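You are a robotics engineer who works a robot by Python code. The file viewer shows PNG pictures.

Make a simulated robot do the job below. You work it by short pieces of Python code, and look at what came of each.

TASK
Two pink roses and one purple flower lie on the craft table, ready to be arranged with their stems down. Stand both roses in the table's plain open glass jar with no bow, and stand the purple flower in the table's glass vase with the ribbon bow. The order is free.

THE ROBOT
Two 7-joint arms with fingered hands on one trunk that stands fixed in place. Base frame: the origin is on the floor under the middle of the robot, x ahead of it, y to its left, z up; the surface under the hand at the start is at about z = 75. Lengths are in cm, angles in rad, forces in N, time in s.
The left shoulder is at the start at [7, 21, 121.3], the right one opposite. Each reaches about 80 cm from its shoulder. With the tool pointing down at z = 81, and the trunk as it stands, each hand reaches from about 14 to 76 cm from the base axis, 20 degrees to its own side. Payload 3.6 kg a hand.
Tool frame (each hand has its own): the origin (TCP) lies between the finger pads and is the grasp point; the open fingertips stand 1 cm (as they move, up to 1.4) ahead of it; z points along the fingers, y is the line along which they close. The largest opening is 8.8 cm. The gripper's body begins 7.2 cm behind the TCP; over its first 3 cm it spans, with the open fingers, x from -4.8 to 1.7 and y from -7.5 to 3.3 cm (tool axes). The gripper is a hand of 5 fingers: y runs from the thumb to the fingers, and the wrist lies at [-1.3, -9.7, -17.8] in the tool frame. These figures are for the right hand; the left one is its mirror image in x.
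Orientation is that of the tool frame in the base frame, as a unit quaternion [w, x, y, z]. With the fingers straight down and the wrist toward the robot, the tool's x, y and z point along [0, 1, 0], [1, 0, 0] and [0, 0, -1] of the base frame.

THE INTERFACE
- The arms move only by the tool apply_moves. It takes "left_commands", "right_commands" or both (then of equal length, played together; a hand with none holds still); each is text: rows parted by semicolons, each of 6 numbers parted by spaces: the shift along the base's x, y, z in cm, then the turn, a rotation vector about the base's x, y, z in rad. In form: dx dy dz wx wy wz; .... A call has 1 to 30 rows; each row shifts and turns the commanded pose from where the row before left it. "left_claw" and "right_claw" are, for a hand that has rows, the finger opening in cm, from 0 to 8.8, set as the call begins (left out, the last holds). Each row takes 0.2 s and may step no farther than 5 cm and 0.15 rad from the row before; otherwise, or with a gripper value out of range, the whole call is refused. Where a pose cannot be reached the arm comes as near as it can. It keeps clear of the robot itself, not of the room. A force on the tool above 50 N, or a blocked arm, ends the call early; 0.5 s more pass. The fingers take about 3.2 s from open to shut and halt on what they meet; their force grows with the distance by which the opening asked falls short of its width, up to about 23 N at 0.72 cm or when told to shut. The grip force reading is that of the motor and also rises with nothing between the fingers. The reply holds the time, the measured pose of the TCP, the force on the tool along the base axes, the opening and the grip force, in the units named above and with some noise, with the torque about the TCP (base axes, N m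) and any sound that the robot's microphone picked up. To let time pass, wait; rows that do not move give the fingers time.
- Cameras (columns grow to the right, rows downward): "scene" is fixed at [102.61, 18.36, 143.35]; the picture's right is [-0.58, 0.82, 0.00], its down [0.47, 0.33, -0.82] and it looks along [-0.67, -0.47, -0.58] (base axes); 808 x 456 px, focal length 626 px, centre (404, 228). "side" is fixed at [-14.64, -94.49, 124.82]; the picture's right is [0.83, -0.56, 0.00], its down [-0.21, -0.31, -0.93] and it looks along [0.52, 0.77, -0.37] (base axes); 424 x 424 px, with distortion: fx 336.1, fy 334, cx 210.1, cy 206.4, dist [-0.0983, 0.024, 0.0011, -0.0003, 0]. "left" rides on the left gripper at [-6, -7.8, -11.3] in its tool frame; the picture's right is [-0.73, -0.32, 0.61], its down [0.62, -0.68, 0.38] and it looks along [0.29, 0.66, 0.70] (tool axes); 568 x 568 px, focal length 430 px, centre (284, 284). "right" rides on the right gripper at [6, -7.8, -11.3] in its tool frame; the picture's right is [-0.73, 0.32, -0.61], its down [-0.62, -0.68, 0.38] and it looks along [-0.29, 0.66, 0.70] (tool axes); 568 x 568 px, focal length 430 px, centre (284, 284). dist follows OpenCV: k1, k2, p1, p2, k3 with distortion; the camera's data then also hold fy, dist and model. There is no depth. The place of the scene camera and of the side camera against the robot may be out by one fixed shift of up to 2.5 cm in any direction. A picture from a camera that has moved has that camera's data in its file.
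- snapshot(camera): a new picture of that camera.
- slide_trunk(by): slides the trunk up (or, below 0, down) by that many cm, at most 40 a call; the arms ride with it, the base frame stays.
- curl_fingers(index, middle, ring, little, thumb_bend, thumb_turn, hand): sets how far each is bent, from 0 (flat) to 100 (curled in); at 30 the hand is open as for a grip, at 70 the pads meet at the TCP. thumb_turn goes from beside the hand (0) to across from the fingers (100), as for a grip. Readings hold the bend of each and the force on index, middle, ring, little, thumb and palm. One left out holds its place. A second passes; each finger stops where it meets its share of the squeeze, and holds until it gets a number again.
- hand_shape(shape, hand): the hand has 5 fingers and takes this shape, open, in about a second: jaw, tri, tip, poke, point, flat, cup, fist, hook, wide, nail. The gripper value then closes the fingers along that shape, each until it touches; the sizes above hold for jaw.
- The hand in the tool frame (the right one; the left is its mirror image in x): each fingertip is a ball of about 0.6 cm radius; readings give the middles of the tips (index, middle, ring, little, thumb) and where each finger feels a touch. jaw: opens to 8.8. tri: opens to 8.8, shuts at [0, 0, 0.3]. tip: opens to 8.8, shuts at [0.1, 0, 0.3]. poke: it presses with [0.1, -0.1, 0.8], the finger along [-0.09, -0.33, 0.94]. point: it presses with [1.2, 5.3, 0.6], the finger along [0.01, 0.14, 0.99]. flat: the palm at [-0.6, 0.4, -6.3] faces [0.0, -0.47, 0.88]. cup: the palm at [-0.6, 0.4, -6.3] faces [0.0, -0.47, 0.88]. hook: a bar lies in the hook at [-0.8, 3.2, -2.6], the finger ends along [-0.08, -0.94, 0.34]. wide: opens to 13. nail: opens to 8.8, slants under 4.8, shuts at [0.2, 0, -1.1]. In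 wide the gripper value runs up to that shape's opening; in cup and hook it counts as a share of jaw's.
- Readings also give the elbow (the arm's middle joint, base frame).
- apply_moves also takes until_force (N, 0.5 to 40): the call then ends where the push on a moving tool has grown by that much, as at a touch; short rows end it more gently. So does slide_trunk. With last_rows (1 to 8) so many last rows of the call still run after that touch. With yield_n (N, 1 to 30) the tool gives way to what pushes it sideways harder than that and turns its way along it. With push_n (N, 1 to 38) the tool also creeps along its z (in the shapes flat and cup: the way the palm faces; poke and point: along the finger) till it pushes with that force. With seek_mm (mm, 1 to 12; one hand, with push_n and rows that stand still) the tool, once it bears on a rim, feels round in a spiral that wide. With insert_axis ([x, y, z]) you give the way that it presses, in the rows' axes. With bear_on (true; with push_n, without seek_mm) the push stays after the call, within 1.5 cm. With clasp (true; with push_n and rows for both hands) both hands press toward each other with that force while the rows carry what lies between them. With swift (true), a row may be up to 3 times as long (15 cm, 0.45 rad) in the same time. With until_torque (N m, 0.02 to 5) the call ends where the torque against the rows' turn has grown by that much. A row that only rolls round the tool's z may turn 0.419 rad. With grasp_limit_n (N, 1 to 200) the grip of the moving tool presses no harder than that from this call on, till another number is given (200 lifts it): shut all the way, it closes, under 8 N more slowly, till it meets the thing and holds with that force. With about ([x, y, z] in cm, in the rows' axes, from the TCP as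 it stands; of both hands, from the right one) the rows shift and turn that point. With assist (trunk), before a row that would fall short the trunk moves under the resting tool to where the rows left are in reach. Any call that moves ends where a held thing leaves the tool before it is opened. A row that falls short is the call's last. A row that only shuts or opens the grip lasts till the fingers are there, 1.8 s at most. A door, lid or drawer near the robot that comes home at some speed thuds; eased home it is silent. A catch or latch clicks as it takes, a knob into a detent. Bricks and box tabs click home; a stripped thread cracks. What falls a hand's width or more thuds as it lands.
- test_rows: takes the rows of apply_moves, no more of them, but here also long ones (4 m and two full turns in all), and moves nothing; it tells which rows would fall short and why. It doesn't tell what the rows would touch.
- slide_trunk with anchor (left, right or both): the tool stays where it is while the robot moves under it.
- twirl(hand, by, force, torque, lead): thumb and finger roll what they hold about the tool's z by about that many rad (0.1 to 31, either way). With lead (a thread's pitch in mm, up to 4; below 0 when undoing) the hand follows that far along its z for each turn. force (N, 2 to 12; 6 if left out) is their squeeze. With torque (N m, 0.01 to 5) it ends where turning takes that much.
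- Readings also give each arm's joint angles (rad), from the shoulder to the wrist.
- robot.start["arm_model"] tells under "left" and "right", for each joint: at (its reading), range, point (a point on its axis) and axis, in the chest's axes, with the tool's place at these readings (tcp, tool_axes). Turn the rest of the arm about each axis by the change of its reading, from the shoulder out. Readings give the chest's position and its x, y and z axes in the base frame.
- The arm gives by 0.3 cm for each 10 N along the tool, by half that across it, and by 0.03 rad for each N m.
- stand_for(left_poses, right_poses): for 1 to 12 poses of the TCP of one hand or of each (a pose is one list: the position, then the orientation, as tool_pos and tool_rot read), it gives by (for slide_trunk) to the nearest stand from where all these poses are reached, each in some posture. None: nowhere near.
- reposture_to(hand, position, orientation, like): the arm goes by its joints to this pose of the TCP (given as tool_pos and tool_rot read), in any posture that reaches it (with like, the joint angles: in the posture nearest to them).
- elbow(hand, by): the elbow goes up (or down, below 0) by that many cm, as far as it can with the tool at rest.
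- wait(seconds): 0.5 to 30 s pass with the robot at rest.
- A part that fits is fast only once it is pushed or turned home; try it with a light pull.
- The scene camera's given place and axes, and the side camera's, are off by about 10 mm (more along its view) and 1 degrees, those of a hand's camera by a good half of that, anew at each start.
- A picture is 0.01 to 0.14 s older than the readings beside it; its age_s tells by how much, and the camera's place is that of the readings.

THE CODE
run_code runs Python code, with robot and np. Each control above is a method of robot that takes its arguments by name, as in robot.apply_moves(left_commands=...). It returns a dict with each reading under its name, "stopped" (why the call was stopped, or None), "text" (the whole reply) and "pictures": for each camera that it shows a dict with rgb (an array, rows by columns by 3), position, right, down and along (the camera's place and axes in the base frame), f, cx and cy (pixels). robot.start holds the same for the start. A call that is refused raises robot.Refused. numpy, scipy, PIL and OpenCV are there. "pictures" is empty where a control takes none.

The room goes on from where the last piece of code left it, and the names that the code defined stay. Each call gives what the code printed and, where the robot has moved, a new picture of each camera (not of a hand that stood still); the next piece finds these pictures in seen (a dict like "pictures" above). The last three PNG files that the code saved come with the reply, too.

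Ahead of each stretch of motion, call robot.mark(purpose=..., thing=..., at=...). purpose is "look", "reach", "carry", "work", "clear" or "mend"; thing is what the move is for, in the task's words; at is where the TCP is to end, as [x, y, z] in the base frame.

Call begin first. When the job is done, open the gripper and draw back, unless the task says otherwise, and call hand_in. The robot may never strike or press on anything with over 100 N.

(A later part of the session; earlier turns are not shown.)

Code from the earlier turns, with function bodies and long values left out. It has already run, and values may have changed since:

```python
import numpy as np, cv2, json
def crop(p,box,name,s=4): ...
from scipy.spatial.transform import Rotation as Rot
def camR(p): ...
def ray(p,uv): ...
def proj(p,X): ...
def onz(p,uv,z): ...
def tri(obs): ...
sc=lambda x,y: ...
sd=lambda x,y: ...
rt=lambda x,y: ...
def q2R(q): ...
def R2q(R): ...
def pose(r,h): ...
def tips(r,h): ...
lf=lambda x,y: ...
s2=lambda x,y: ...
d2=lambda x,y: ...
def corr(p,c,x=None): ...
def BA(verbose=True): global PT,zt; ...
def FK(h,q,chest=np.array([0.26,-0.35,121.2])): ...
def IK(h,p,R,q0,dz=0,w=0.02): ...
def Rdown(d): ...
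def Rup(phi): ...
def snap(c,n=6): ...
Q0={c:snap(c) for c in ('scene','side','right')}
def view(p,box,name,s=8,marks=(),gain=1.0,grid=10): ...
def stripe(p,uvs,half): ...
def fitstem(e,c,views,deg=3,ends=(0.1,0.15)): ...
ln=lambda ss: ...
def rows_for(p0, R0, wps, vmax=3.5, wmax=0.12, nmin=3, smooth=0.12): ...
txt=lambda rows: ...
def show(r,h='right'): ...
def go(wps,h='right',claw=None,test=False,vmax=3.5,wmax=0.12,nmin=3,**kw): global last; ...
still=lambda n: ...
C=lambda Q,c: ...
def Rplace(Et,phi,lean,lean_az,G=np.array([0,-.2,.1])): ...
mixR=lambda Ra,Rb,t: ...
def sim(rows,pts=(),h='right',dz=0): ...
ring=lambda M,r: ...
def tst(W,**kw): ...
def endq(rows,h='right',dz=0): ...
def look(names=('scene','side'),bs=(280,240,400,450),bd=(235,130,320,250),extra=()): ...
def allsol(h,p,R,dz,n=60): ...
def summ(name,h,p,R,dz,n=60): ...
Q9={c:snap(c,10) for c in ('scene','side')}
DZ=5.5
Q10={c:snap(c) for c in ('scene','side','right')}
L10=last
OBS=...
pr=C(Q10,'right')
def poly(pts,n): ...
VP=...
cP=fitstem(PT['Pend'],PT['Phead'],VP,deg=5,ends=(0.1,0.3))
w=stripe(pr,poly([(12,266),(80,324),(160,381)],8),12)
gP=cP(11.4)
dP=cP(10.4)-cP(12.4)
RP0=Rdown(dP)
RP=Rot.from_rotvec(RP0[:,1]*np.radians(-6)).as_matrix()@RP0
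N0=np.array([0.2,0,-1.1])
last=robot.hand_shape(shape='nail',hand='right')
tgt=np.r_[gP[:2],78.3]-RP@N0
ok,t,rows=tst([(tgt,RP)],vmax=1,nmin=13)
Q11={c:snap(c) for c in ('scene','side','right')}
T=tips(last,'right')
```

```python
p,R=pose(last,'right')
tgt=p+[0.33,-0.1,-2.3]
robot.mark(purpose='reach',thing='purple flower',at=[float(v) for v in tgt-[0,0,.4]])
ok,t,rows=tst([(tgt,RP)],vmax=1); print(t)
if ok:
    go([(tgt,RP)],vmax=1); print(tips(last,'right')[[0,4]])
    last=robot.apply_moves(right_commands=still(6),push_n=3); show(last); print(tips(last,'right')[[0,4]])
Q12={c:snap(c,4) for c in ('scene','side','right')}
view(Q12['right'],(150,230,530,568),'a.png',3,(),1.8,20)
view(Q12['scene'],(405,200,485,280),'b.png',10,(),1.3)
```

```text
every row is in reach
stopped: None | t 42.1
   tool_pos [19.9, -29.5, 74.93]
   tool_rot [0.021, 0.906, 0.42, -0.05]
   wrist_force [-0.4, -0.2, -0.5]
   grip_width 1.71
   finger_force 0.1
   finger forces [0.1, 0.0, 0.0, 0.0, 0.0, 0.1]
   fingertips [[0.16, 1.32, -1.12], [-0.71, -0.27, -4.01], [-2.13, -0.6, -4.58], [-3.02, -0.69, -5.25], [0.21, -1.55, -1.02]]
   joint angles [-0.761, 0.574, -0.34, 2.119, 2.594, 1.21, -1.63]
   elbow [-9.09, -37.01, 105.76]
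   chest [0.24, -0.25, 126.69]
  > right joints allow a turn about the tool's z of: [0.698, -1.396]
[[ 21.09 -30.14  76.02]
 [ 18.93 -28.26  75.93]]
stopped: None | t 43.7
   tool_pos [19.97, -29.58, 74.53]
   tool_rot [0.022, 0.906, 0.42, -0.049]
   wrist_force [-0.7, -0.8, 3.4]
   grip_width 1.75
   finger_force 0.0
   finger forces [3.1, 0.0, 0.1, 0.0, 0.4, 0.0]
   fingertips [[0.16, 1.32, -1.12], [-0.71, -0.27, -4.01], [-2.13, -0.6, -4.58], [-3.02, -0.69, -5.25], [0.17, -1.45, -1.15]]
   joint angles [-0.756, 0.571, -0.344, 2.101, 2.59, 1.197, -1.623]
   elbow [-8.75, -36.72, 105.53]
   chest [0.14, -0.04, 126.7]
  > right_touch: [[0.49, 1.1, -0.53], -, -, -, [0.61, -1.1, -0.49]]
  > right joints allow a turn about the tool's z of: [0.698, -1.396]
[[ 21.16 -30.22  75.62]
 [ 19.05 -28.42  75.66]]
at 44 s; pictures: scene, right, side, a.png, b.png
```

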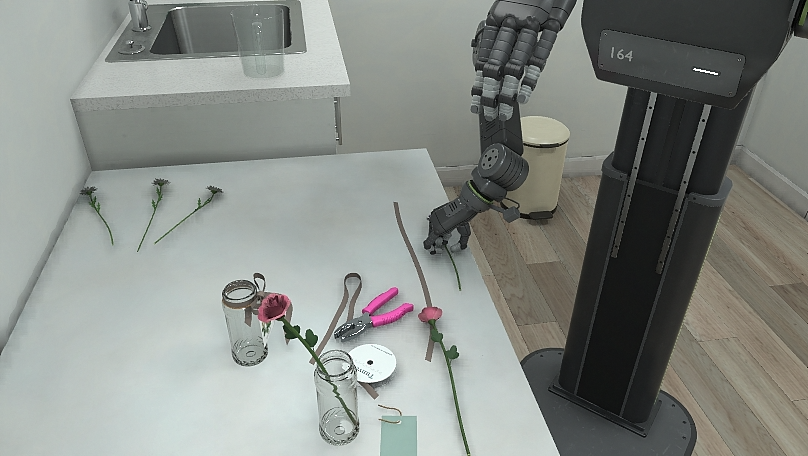

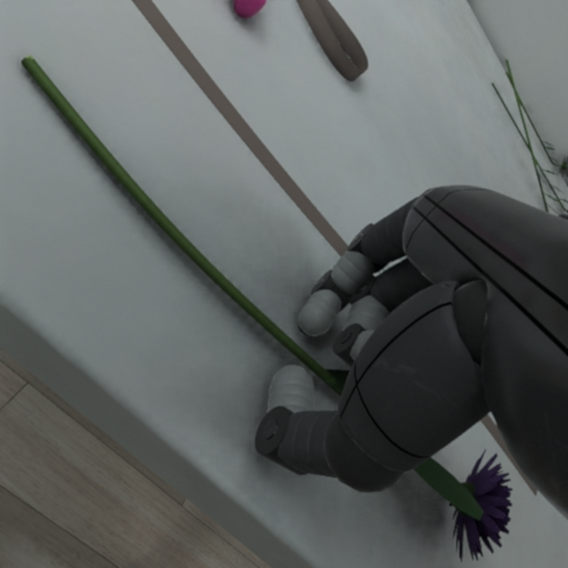

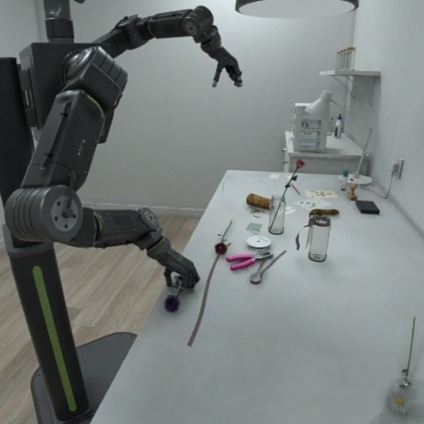

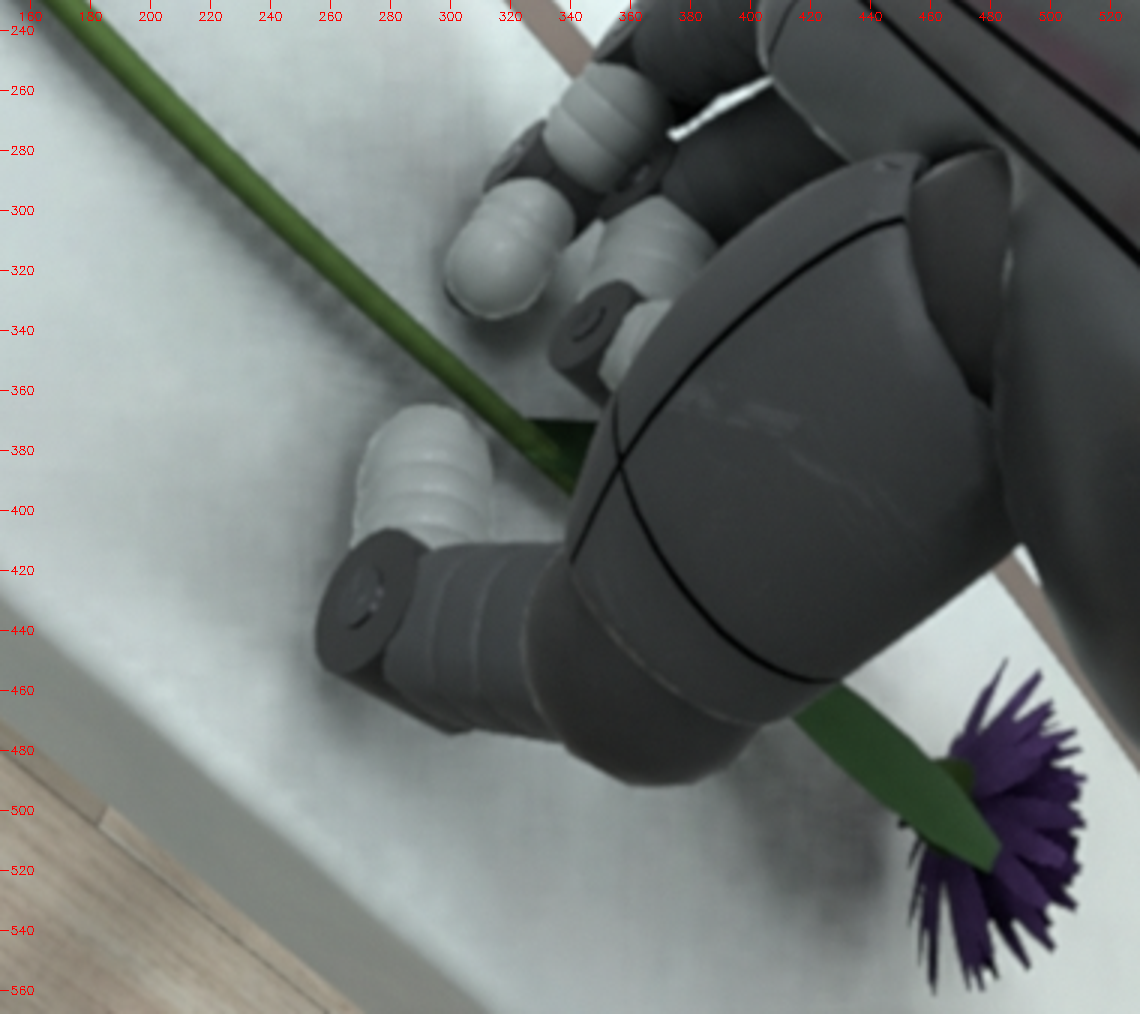

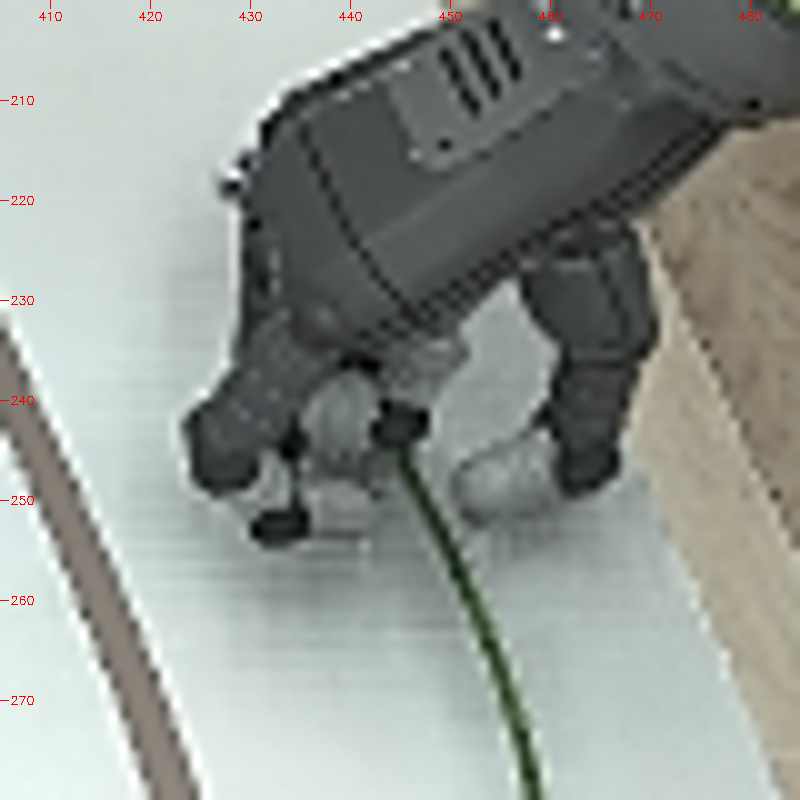

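```python
last=robot.apply_moves(right_commands=still(4),right_claw=0,grasp_limit_n=5,push_n=3); show(last); print(tips(last,'right')[[0,4]])
Q13={c:snap(c,4) for c in ('scene','side','right')}
view(Q13['right'],(0,0,568,568),'a.png',2.2,(),1.8,20)
view(Q13['scene'],(405,200,485,300),'b.png',10,(),1.3)
```

```text
stopped: None | t 45.8
   tool_pos [19.99, -29.61, 74.53]
   tool_rot [0.021, 0.906, 0.42, -0.05]
   wrist_force [0.7, 1.0, 2.2]
   grip_width 0.09
   finger_force 5.4
   finger forces [5.9, 0.1, 0.0, 0.1, 3.7, 0.0]
   fingertips [[0.33, 0.34, -1.15], [-0.7, -0.3, -4.71], [-2.08, -0.54, -5.18], [-3.09, -0.62, -5.77], [0.23, -0.73, -1.27]]
   joint angles [-0.756, 0.572, -0.344, 2.101, 2.592, 1.197, -1.623]
   elbow [-9.37, -36.55, 105.63]
   chest [0.19, -0.03, 126.7]
  > right_touch: [[0.38, 0.33, -0.94], -, -, -, [0.25, -0.25, -1.08]]
  > right joints allow a turn about the tool's z of: [0.698, -1.396]
[[ 20.55 -29.49  75.64]
 [ 19.67 -28.86  75.77]]
at 46 s; pictures: scene, right, side, a.png, b.png
```

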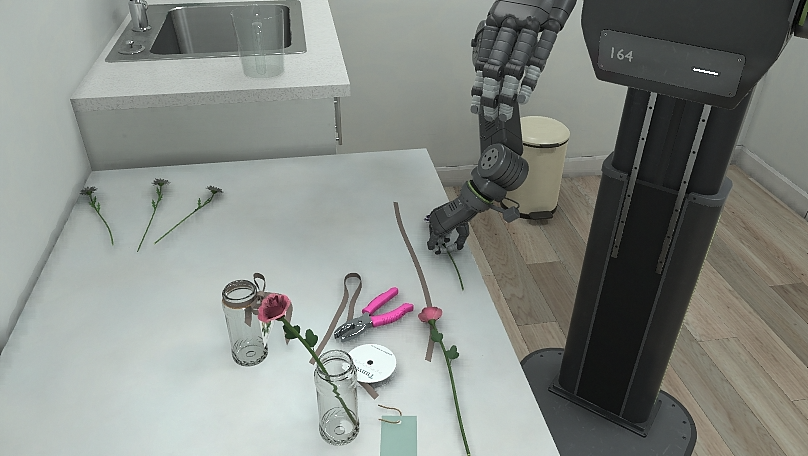

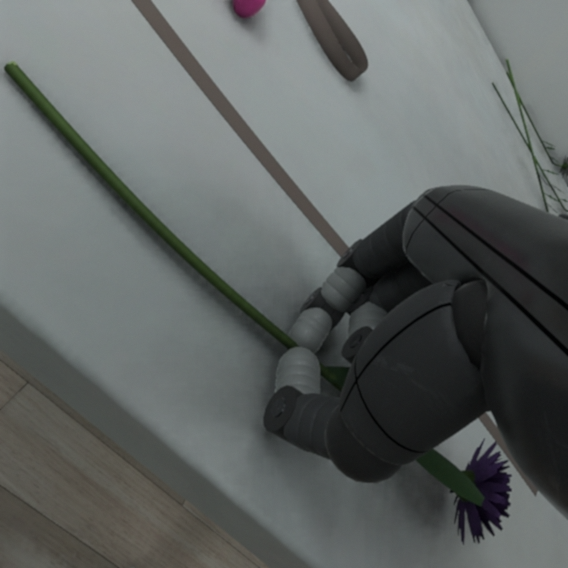

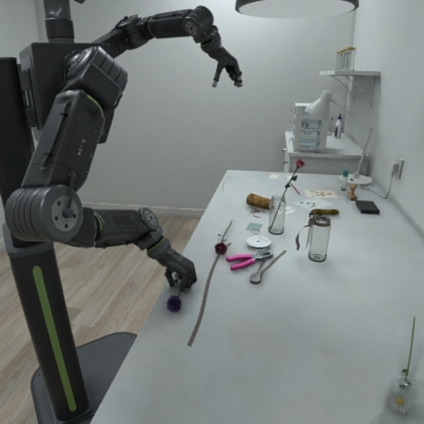

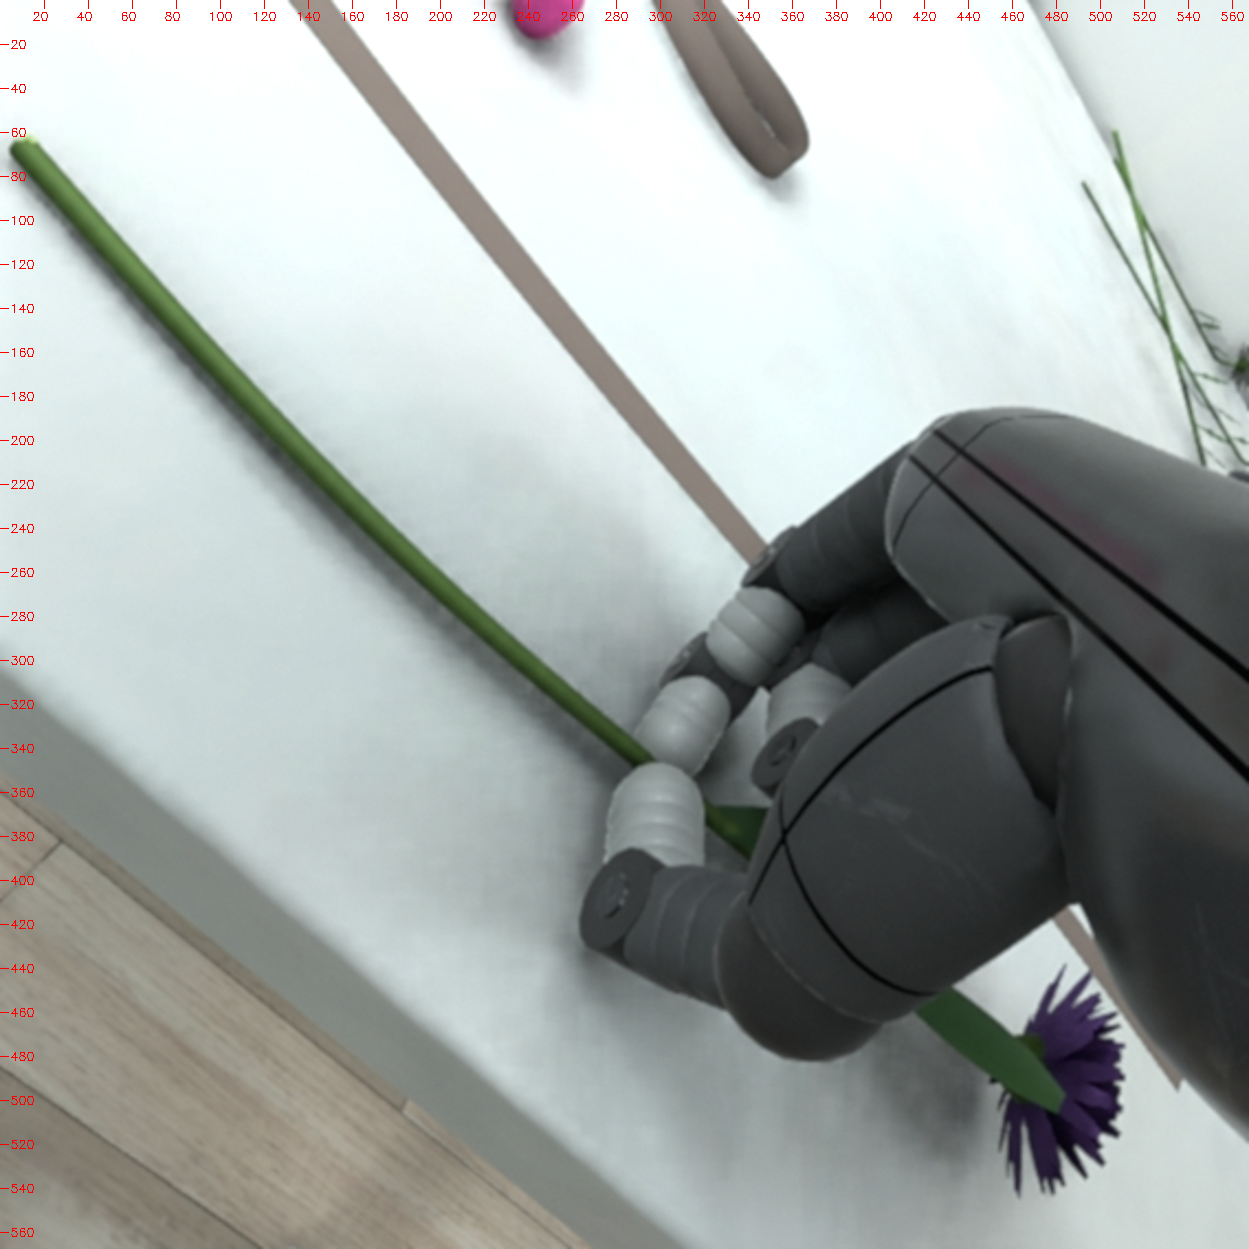

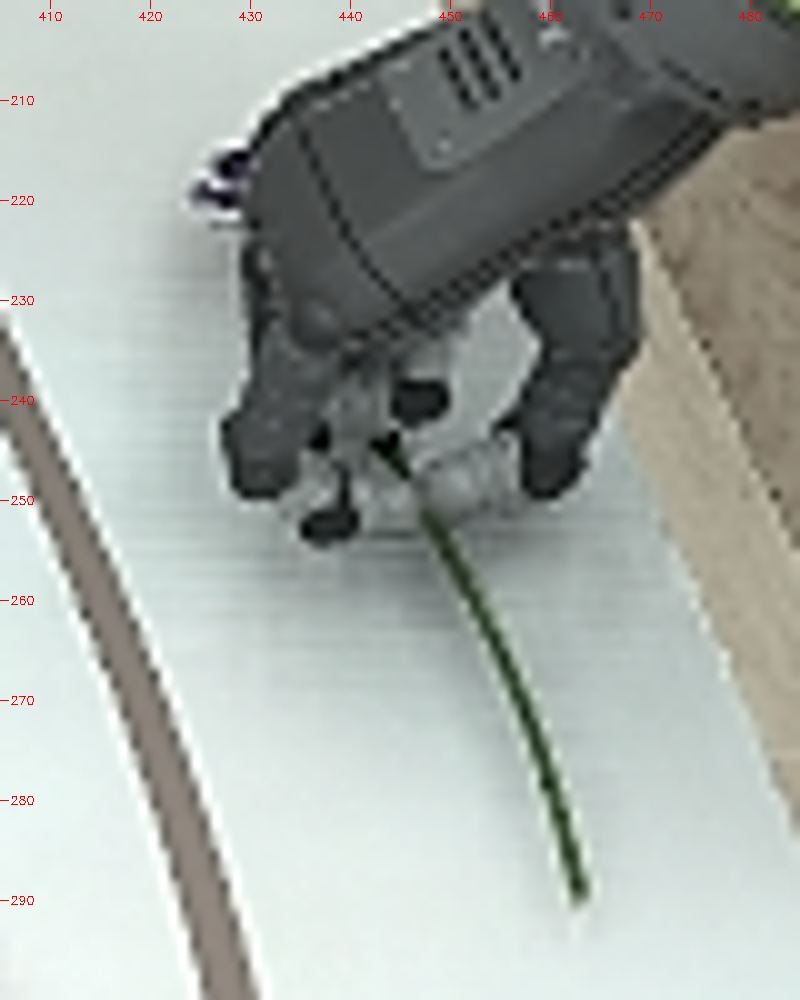

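```python
robot.mark(purpose='carry',thing='purple flower',at=[61.5,-40.5,90])
last=robot.apply_moves(right_commands=txt([[0,0,0.8,0,0,0]]*4)); show(last)
Q14={c:snap(c,6) for c in ('scene','side','right')}
view(Q14['right'],(0,0,568,568),'a.png',2.2,(),1.6,20)
view(Q14['scene'],(405,190,485,290),'b.png',10,(),1.3)
```

```text
stopped: None | t 47.6
   tool_pos [19.88, -29.37, 77.63]
   tool_rot [0.021, 0.906, 0.42, -0.05]
   wrist_force [-0.2, 0.3, -0.4]
   grip_width 0.0
   finger_force 5.0
   finger forces [3.5, 0.1, 0.1, 0.0, 3.6, 0.0]
   fingertips [[0.43, 0.37, -1.08], [-0.69, -0.22, -4.72], [-2.04, -0.53, -5.38], [-3.09, -0.47, -5.83], [0.23, -0.73, -1.27]]
   joint angles [-0.822, 0.548, -0.271, 2.224, 2.609, 1.236, -1.714]
   elbow [-10.42, -36.27, 106.4]
   chest [0.17, -0.05, 126.72]
  > right_touch: [[0.38, 0.02, -1.01], -, -, -, [0.26, -0.28, -1.14]]
  > right joints allow a turn about the tool's z of: [0.698, -1.396]
at 48 s; pictures: scene, right, side, a.png, b.png
```

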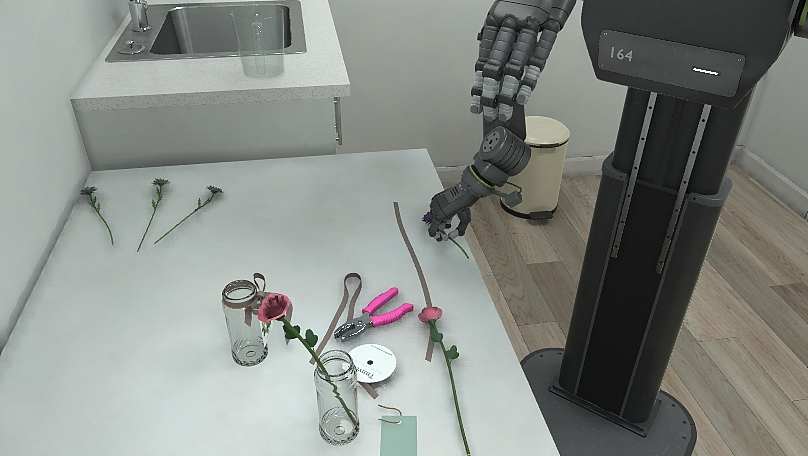

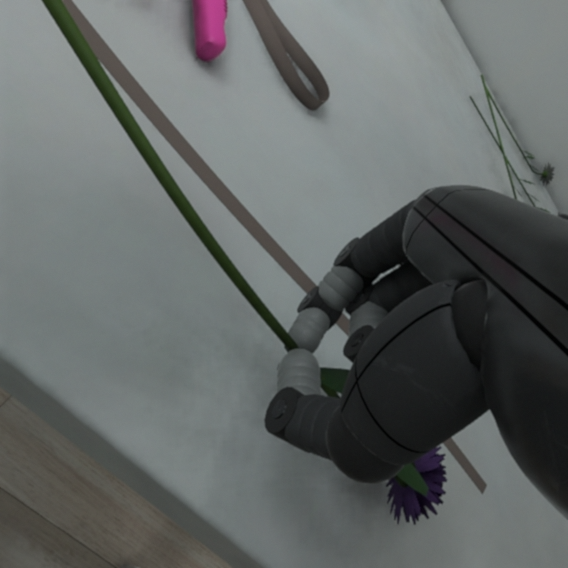

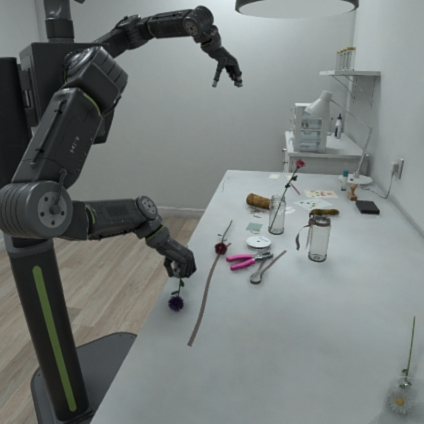

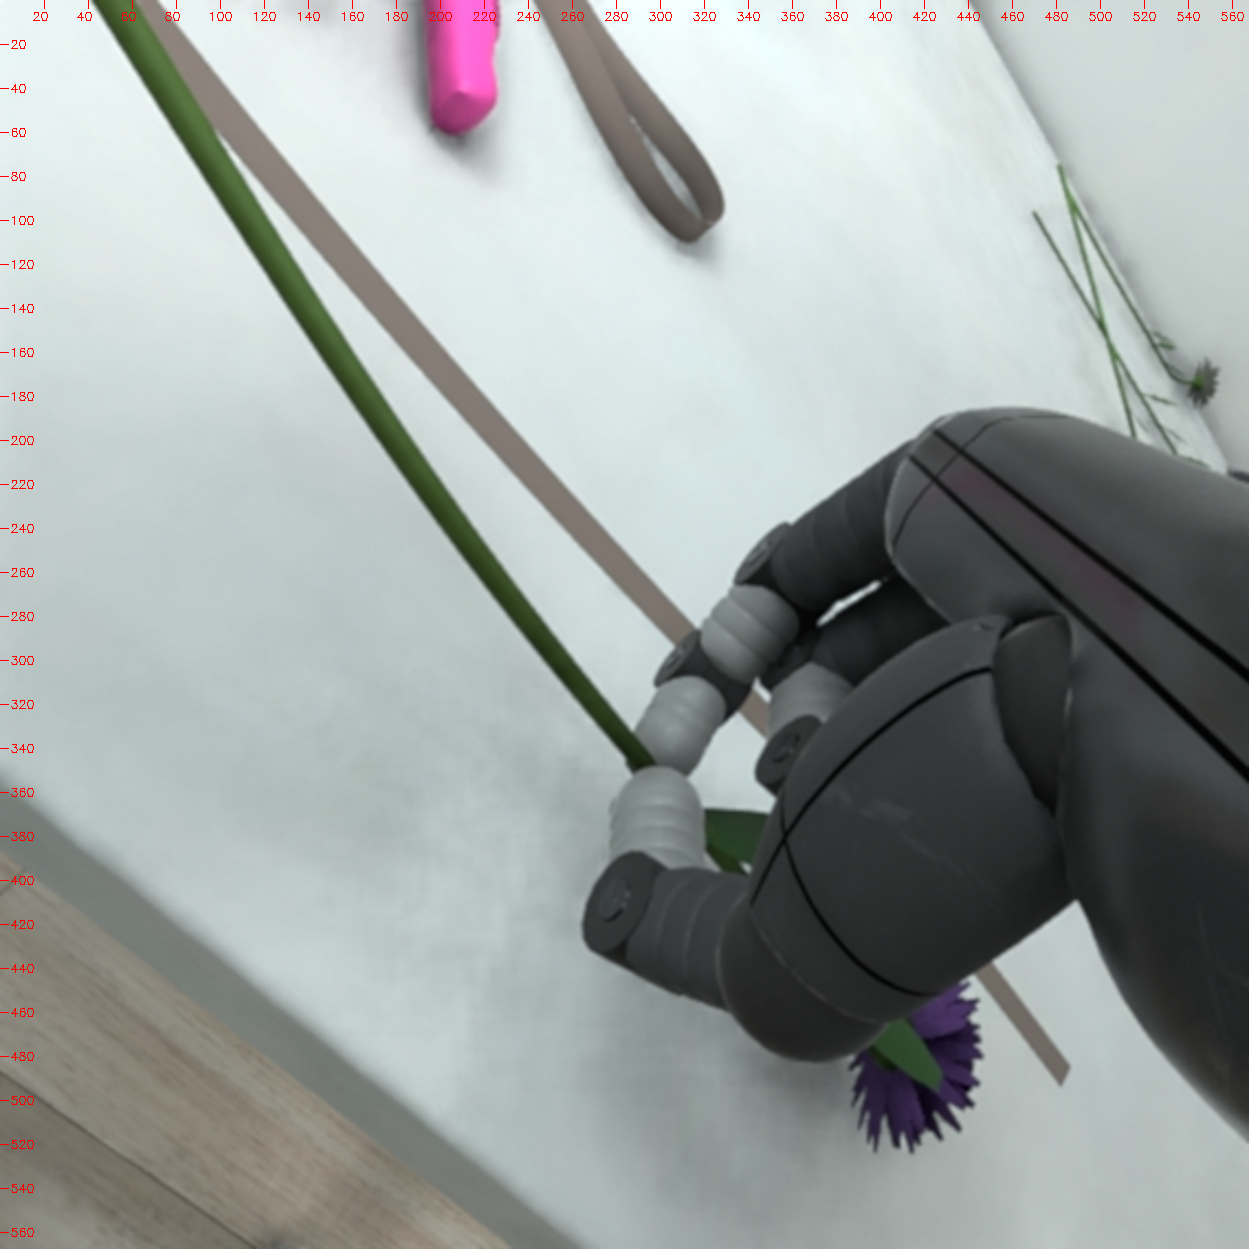

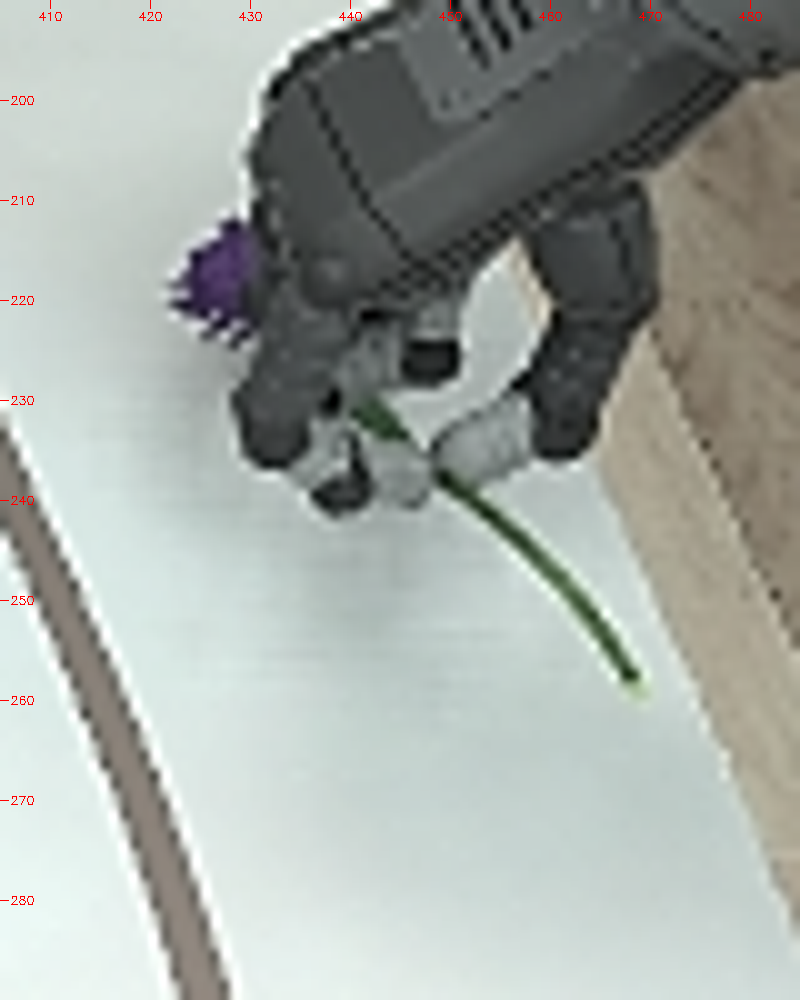

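```python
def purple_c(p,box):
    im=p['rgb'][box[1]:box[3],box[0]:box[2]]; m=(im[...,2]-im[...,1]>8)&(im.sum(2)<230)
    ys,xs=np.nonzero(m); return np.array([xs.mean()+box[0]+.5,ys.mean()+box[1]+.5]),m.sum()
for Q in (Q12,Q13,Q14): print(purple_c(Q['side'],(155,285,200,320)))
H13=tri([(C(Q13,'side'),purple_c(Q13['side'],(155,285,200,320))[0]),(C(Q13,'right'),(483,492))]); print(H13)
H14=tri([(C(Q14,'side'),purple_c(Q14['side'],(155,285,200,320))[0]),(C(Q14,'right'),(417,480))]); print(H14)
p,R=pose(last,'right'); GP=np.array([0.32,-0.14,-1.07]); g=p+R@GP; print(g)
o,v=ray(C(Q14,'scene'),(468.5,258.7)); ts=np.linspace(90,120,3001); X=o+np.outer(ts,v); dd=np.linalg.norm(X-g,axis=1)
i=np.argmin(abs(dd[:np.argmin(dd)]-11.4)); print(X[i],R.T@(X[i]-p),proj(C(Q14,'right'),X[i]),R.T@(H14[0]-p))
E13=tri([(C(Q13,'scene'),(463,290.2)),(C(Q13,'right'),(11,65))]); print(E13,R.T@(E13[0]-[19.99,-29.61,74.53]),R.T@(H13[0]-[19.99,-29.61,74.53]))
view(Q14['side'],(150,255,210,320),'a.png',14,(),1.5)
```

```text
(array([171.6 , 304.06]), np.int64(188))
(array([174.03, 304.5 ]), np.int64(187))
(array([175.93, 303.72]), np.int64(166))
(array([ 14.04, -36.33,  77.08]), array([0.07, 0.07]))
(array([ 14.38, -36.46,  77.21]), array([0.01, 0.01]))
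[ 20.06 -28.95  78.66]
[ 27.3  -20.73  81.78] [10.88  0.06 -5.36] [ 59.03 -26.85] [-8.86  0.39  1.39]
(array([ 28.06, -20.85,  75.27]), array([0.04, 0.04])) [11.75  0.49 -2.02] [-9.2  -0.21 -1.57]
at 48 s; pictures: a.png
```

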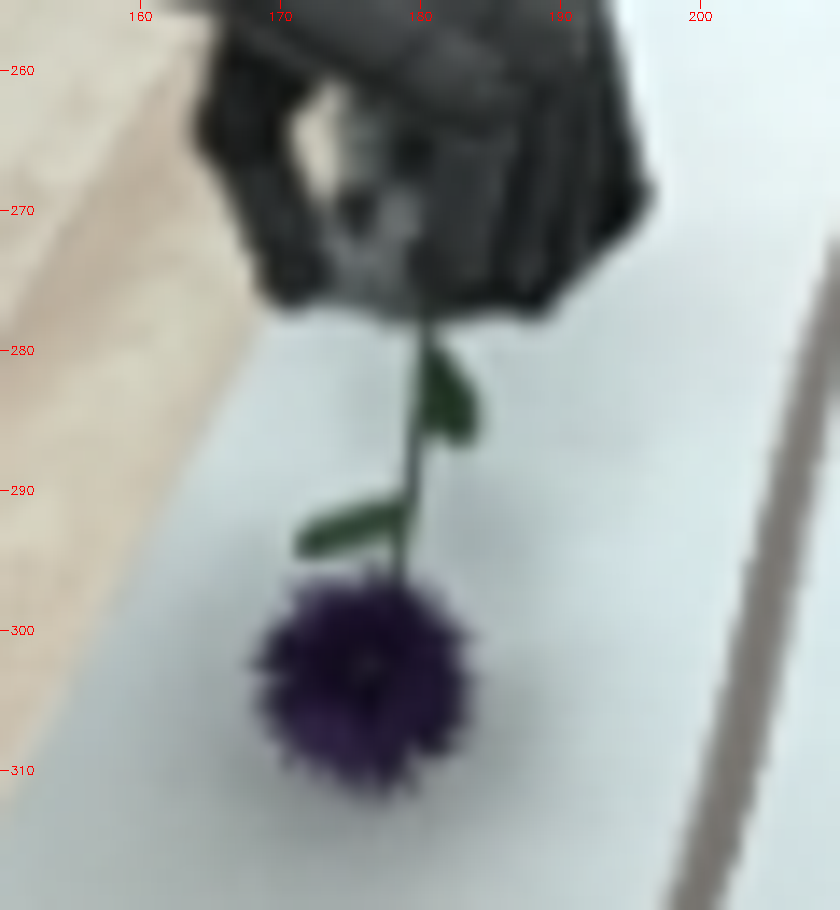

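```python
robot.mark(purpose='mend',thing='purple flower',at=[float(v) for v in p])
last=robot.apply_moves(right_commands=still(4),right_claw=0,grasp_limit_n=16); show(last)
p,R=pose(last,'right'); Et=np.array([10.88,0.06,-5.36]); Kt=np.array([-8.86,.39,1.39]); VM=np.array([60.25,-39.55,88.0])
for phi in (-60,-45,-30):
    RV=Rplace(Et,phi,10,phi,GP); pV=VM+[0,0,2.5]-RV@Et
    W=[(p+[4,-1,5],mixR(R,RV,.15)),(p+[20,-7,19],mixR(R,RV,.7)),(pV,RV)]
    ok,t,rows=tst(W+[(pV-[0,0,10],RV)]); print(phi,len(rows),t,endq(rows,dz=DZ))
```

```text
stopped: None | t 48.6
   tool_pos [19.89, -29.37, 77.63]
   tool_rot [0.021, 0.906, 0.42, -0.05]
   wrist_force [0.4, -0.1, 1.1]
   grip_width 0.0
   finger_force 4.8
   finger forces [9.2, 0.0, 0.0, 0.0, 8.7, 0.0]
   fingertips [[0.33, 0.31, -1.12], [-0.69, -0.22, -4.72], [-2.17, -0.45, -5.33], [-3.01, -0.56, -5.77], [0.13, -0.58, -1.14]]
   joint angles [-0.822, 0.548, -0.271, 2.224, 2.609, 1.236, -1.714]
   elbow [-10.42, -36.27, 106.4]
   chest [0.18, -0.05, 126.72]
  > right_touch: [[0.2, 0.0, -0.67], -, -, -, [0.26, -0.28, -0.79]]
  > right joints allow a turn about the tool's z of: [0.698, -1.396]
-60 24 every row is in reach (array([ 0.53,  0.69, -1.07,  1.13,  1.93,  1.01, -2.52]), np.float64(0.0), array([ 21.08, -38.87, 105.8 ]))
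-45 25 every row is in reach (array([ 0.47,  0.76, -0.99,  1.13,  1.59,  0.81, -2.22]), np.float64(0.0), array([ 19.27, -40.71, 106.3 ]))
-30 25 every row is in reach (array([ 0.44,  0.79, -0.9 ,  1.04,  1.04,  0.71, -1.71]), np.float64(0.0), array([ 18.61, -41.32, 106.51]))
at 49 s; pictures: scene, side
```

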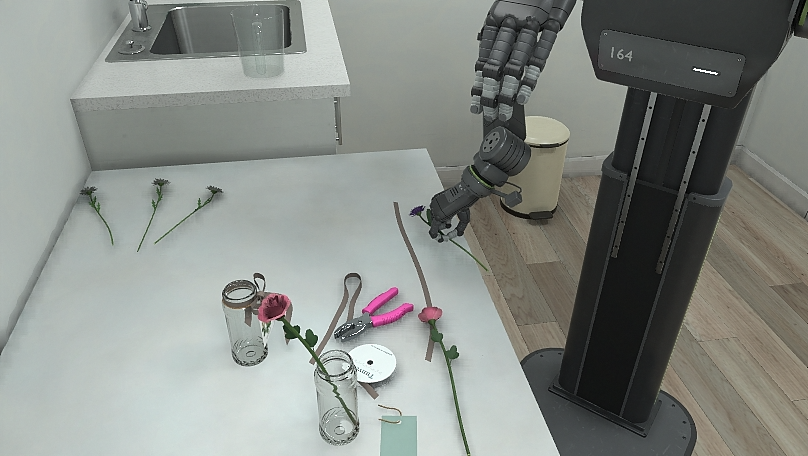

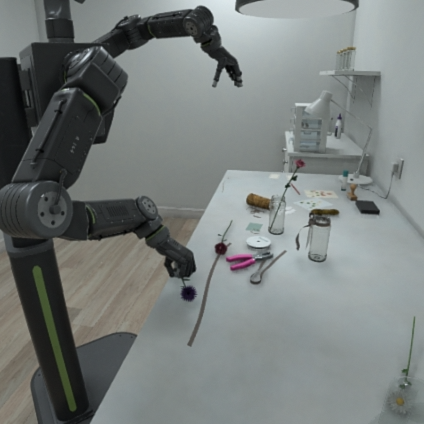

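```python
Q15={c:snap(c,6) for c in ('scene','side','right')}
view(Q15['right'],(0,0,568,568),'a.png',2.2,(),1.6,20)
view(Q15['scene'],(400,190,500,290),'b.png',12,(),1.3)
view(Q15['side'],(150,245,210,315),'c.png',14,(),1.5)
```

```text
at 49 s; pictures: a.png, b.png, c.png
```

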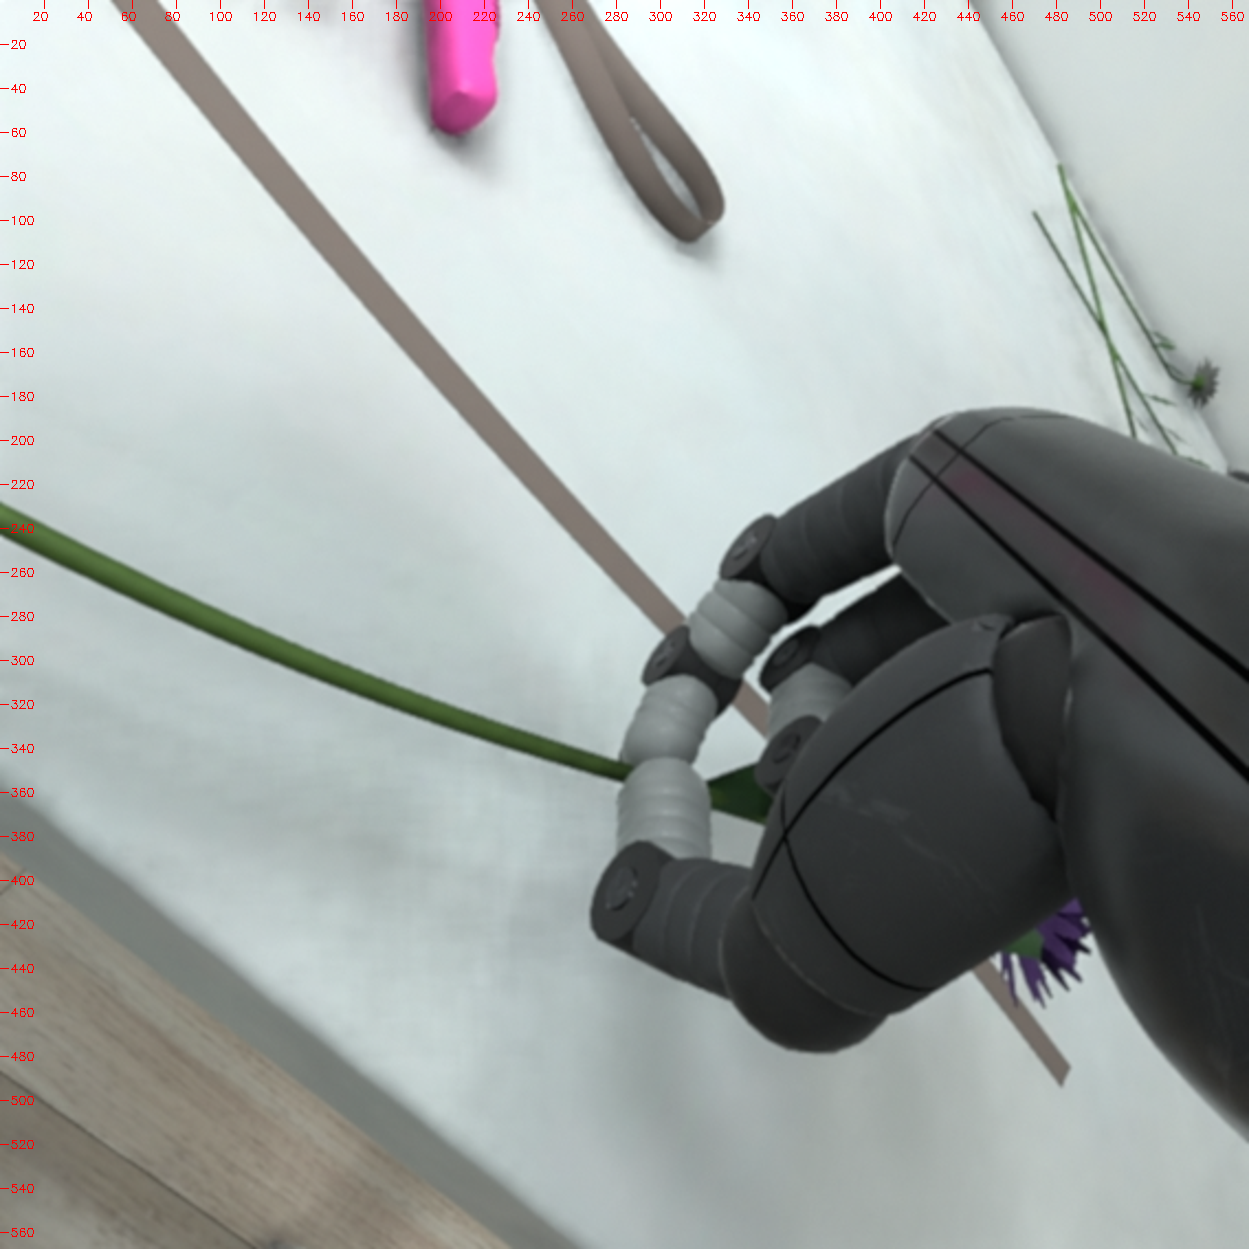

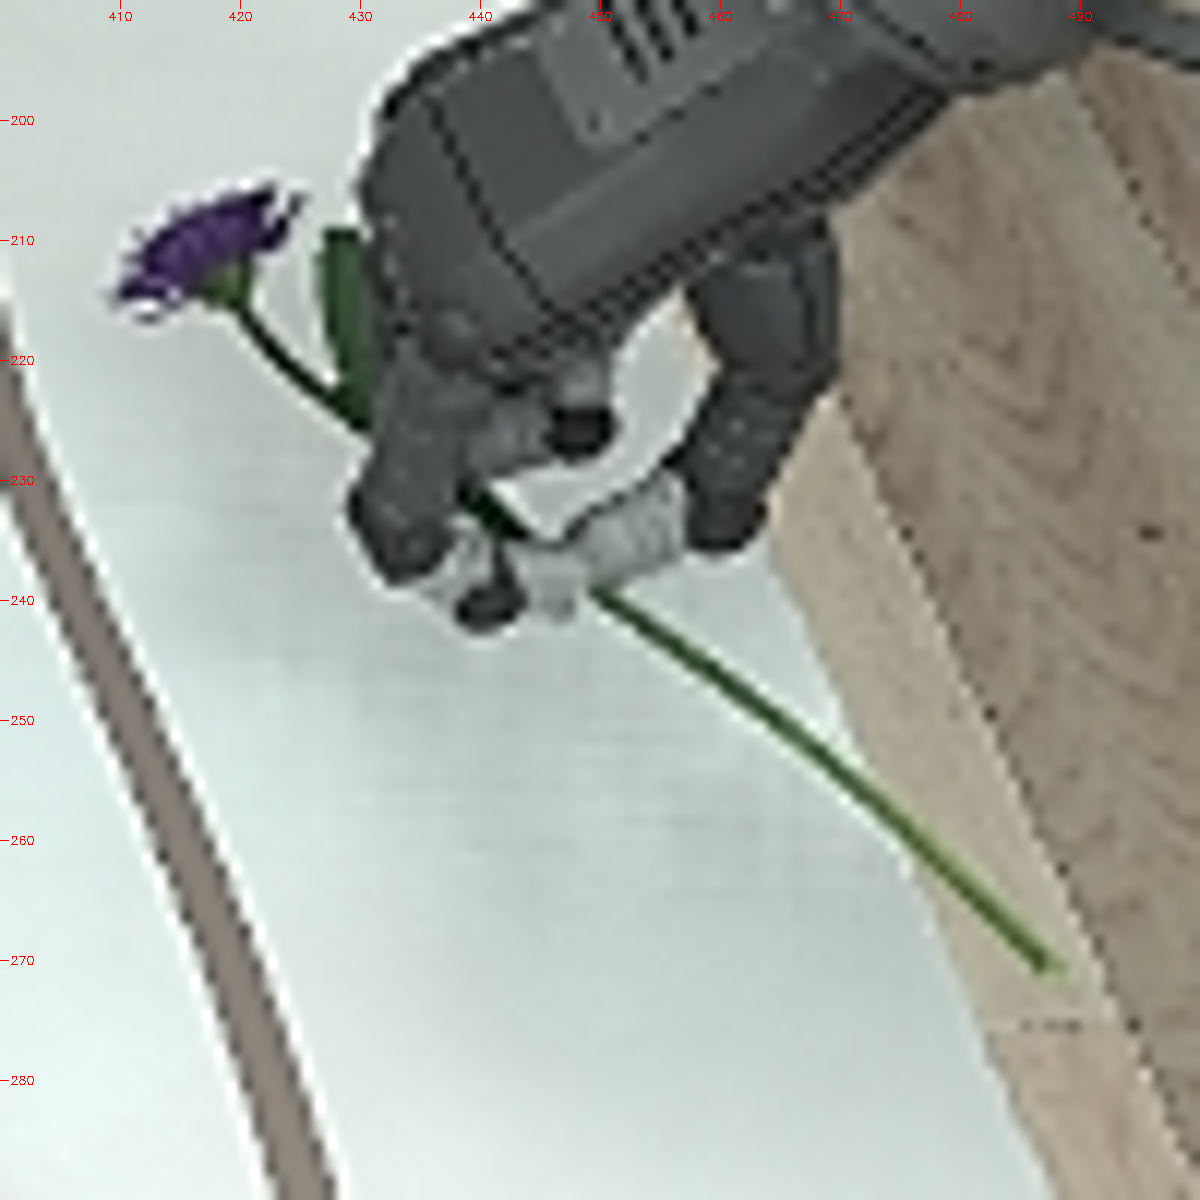

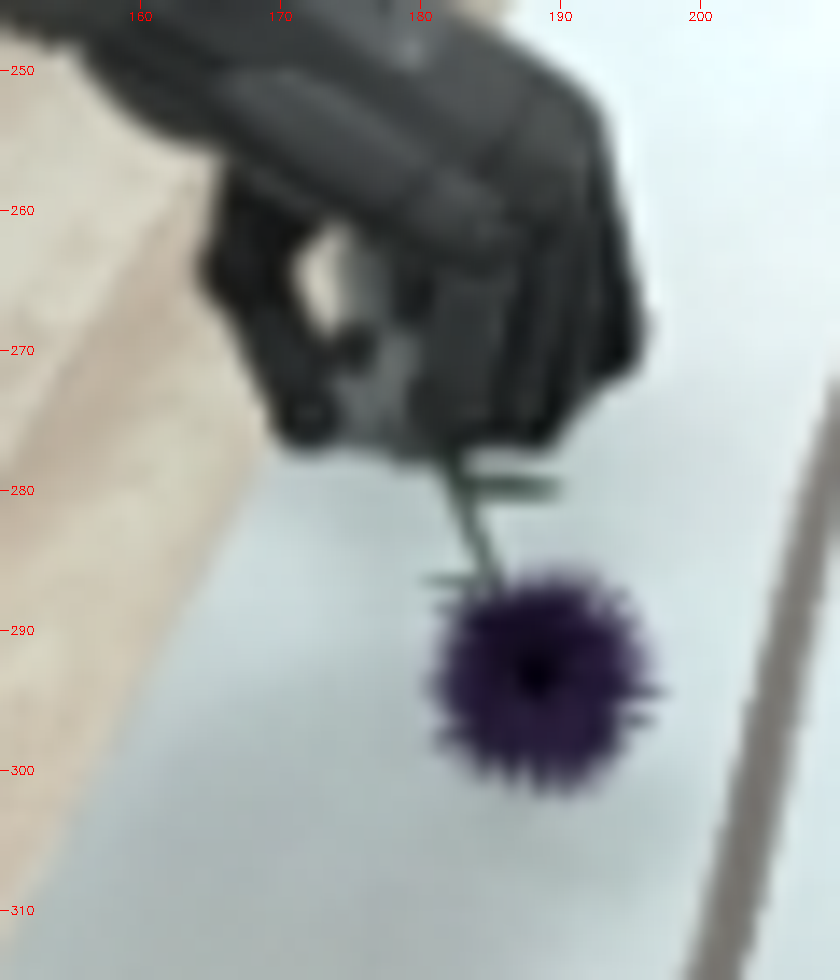

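```python
last=robot.wait(seconds=1.5); show(last)
Q16={c:snap(c,6) for c in ('scene','side','right')}
for Q in (Q15,Q16):
    print(purple_c(Q['side'],(170,283,205,310)),stripe(Q['right'],poly([(10,241),(140,302),(270,346)],5),14)[:,:2].ravel())
p,R=pose(last,'right'); GP=np.array([0.23,-0.14,-0.7]); g=p+R@GP
H=tri([(C(Q16,'side'),purple_c(Q16['side'],(170,283,205,310))[0]),(C(Q16,'scene'),(417.3,210.8))]); print(H)
o,v=ray(C(Q16,'scene'),(488,271)); X=o+np.outer(ts,v); dd=np.linalg.norm(X-g,axis=1)
i=np.argmin(abs(dd[:np.argmin(dd)]-11.45)); Et=R.T@(X[i]-p); Kt=R.T@(H[0]-p); print(X[i],Et,Kt,proj(C(Q16,'right'),X[i]))
```

```text
stopped: None | t 50.1
   tool_pos [19.89, -29.37, 77.63]
   tool_rot [0.021, 0.906, 0.42, -0.05]
   wrist_force [0.6, 0.0, -1.0]
   grip_width 0.0
   finger_force 5.1
   finger forces [9.4, 0.1, 0.0, 0.0, 8.5, 0.0]
   fingertips [[0.41, 0.24, -0.96], [-0.69, -0.38, -4.41], [-2.12, -0.54, -5.01], [-3.15, -0.68, -5.5], [0.13, -0.58, -1.14]]
   joint angles [-0.822, 0.548, -0.271, 2.224, 2.609, 1.236, -1.714]
   elbow [-10.42, -36.27, 106.4]
   chest [0.18, -0.05, 126.72]
  > right_touch: [[0.08, -0.07, -0.67], -, -, -, [0.29, -0.42, -0.77]]
(array([188.43, 293.68]), np.int64(161)) [ 10.   241.    73.03 271.96 137.22 300.42 202.77 325.62 269.52 347.42]
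(array([181.45, 292.23]), np.int64(172)) [205.88 316.51 269.96 346.12]
(array([ 16.41, -37.54,  79.83]), array([0.96, 0.96]))
[ 24.13 -18.37  78.2 ] [11.01 -3.87 -1.75] [-8.67  2.61 -1.28] [-130.89  174.69]
at 50 s; pictures: scene, side
```

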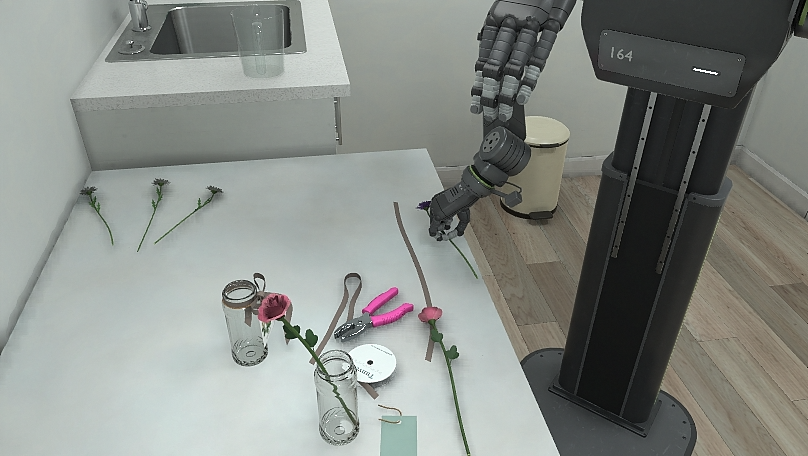

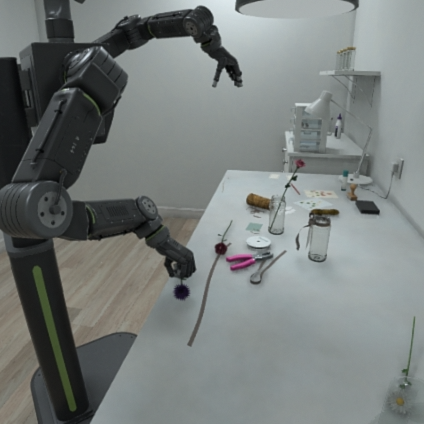

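```python
for k in range(3):
    last=robot.wait(seconds=0.6)
    s_=snap('side',3); print(last['clock'],purple_c(s_,(165,281,205,310)),last['right_finger forces'],last['right_touch'] if 'right_touch' in last else None,last['right_fingertips'][0],last['right_fingertips'][4])
Q17={c:snap(c,6) for c in ('scene','side','right')}
view(Q17['right'],(0,0,568,568),'a.png',2.2,(),1.6,20)
view(Q17['scene'],(400,190,500,290),'b.png',12,(),1.3)
```

```text
50.7 (array([181.45, 292.18]), np.int64(173)) [9.5, 0.0, 0.0, 0.0, 8.5, 0.0] [[0.1, -0.12, -0.66], None, None, None, [0.36, -0.29, -0.83]] [0.41, 0.24, -0.96] [0.13, -0.58, -1.14]
51.3 (array([181.45, 292.22]), np.int64(173)) [9.5, 0.0, 0.1, 0.1, 8.5, 0.0] [[0.08, -0.06, -0.71], None, None, None, [0.31, -0.35, -0.78]] [0.41, 0.24, -0.96] [0.13, -0.58, -1.14]
51.9 (array([181.45, 292.19]), np.int64(172)) [9.4, 0.1, 0.0, 0.1, 8.5, 0.0] [[0.07, -0.08, -0.74], None, None, None, [0.35, -0.3, -0.79]] [0.41, 0.24, -0.96] [0.13, -0.58, -1.14]
at 52 s; pictures: scene, side, a.png, b.png
```

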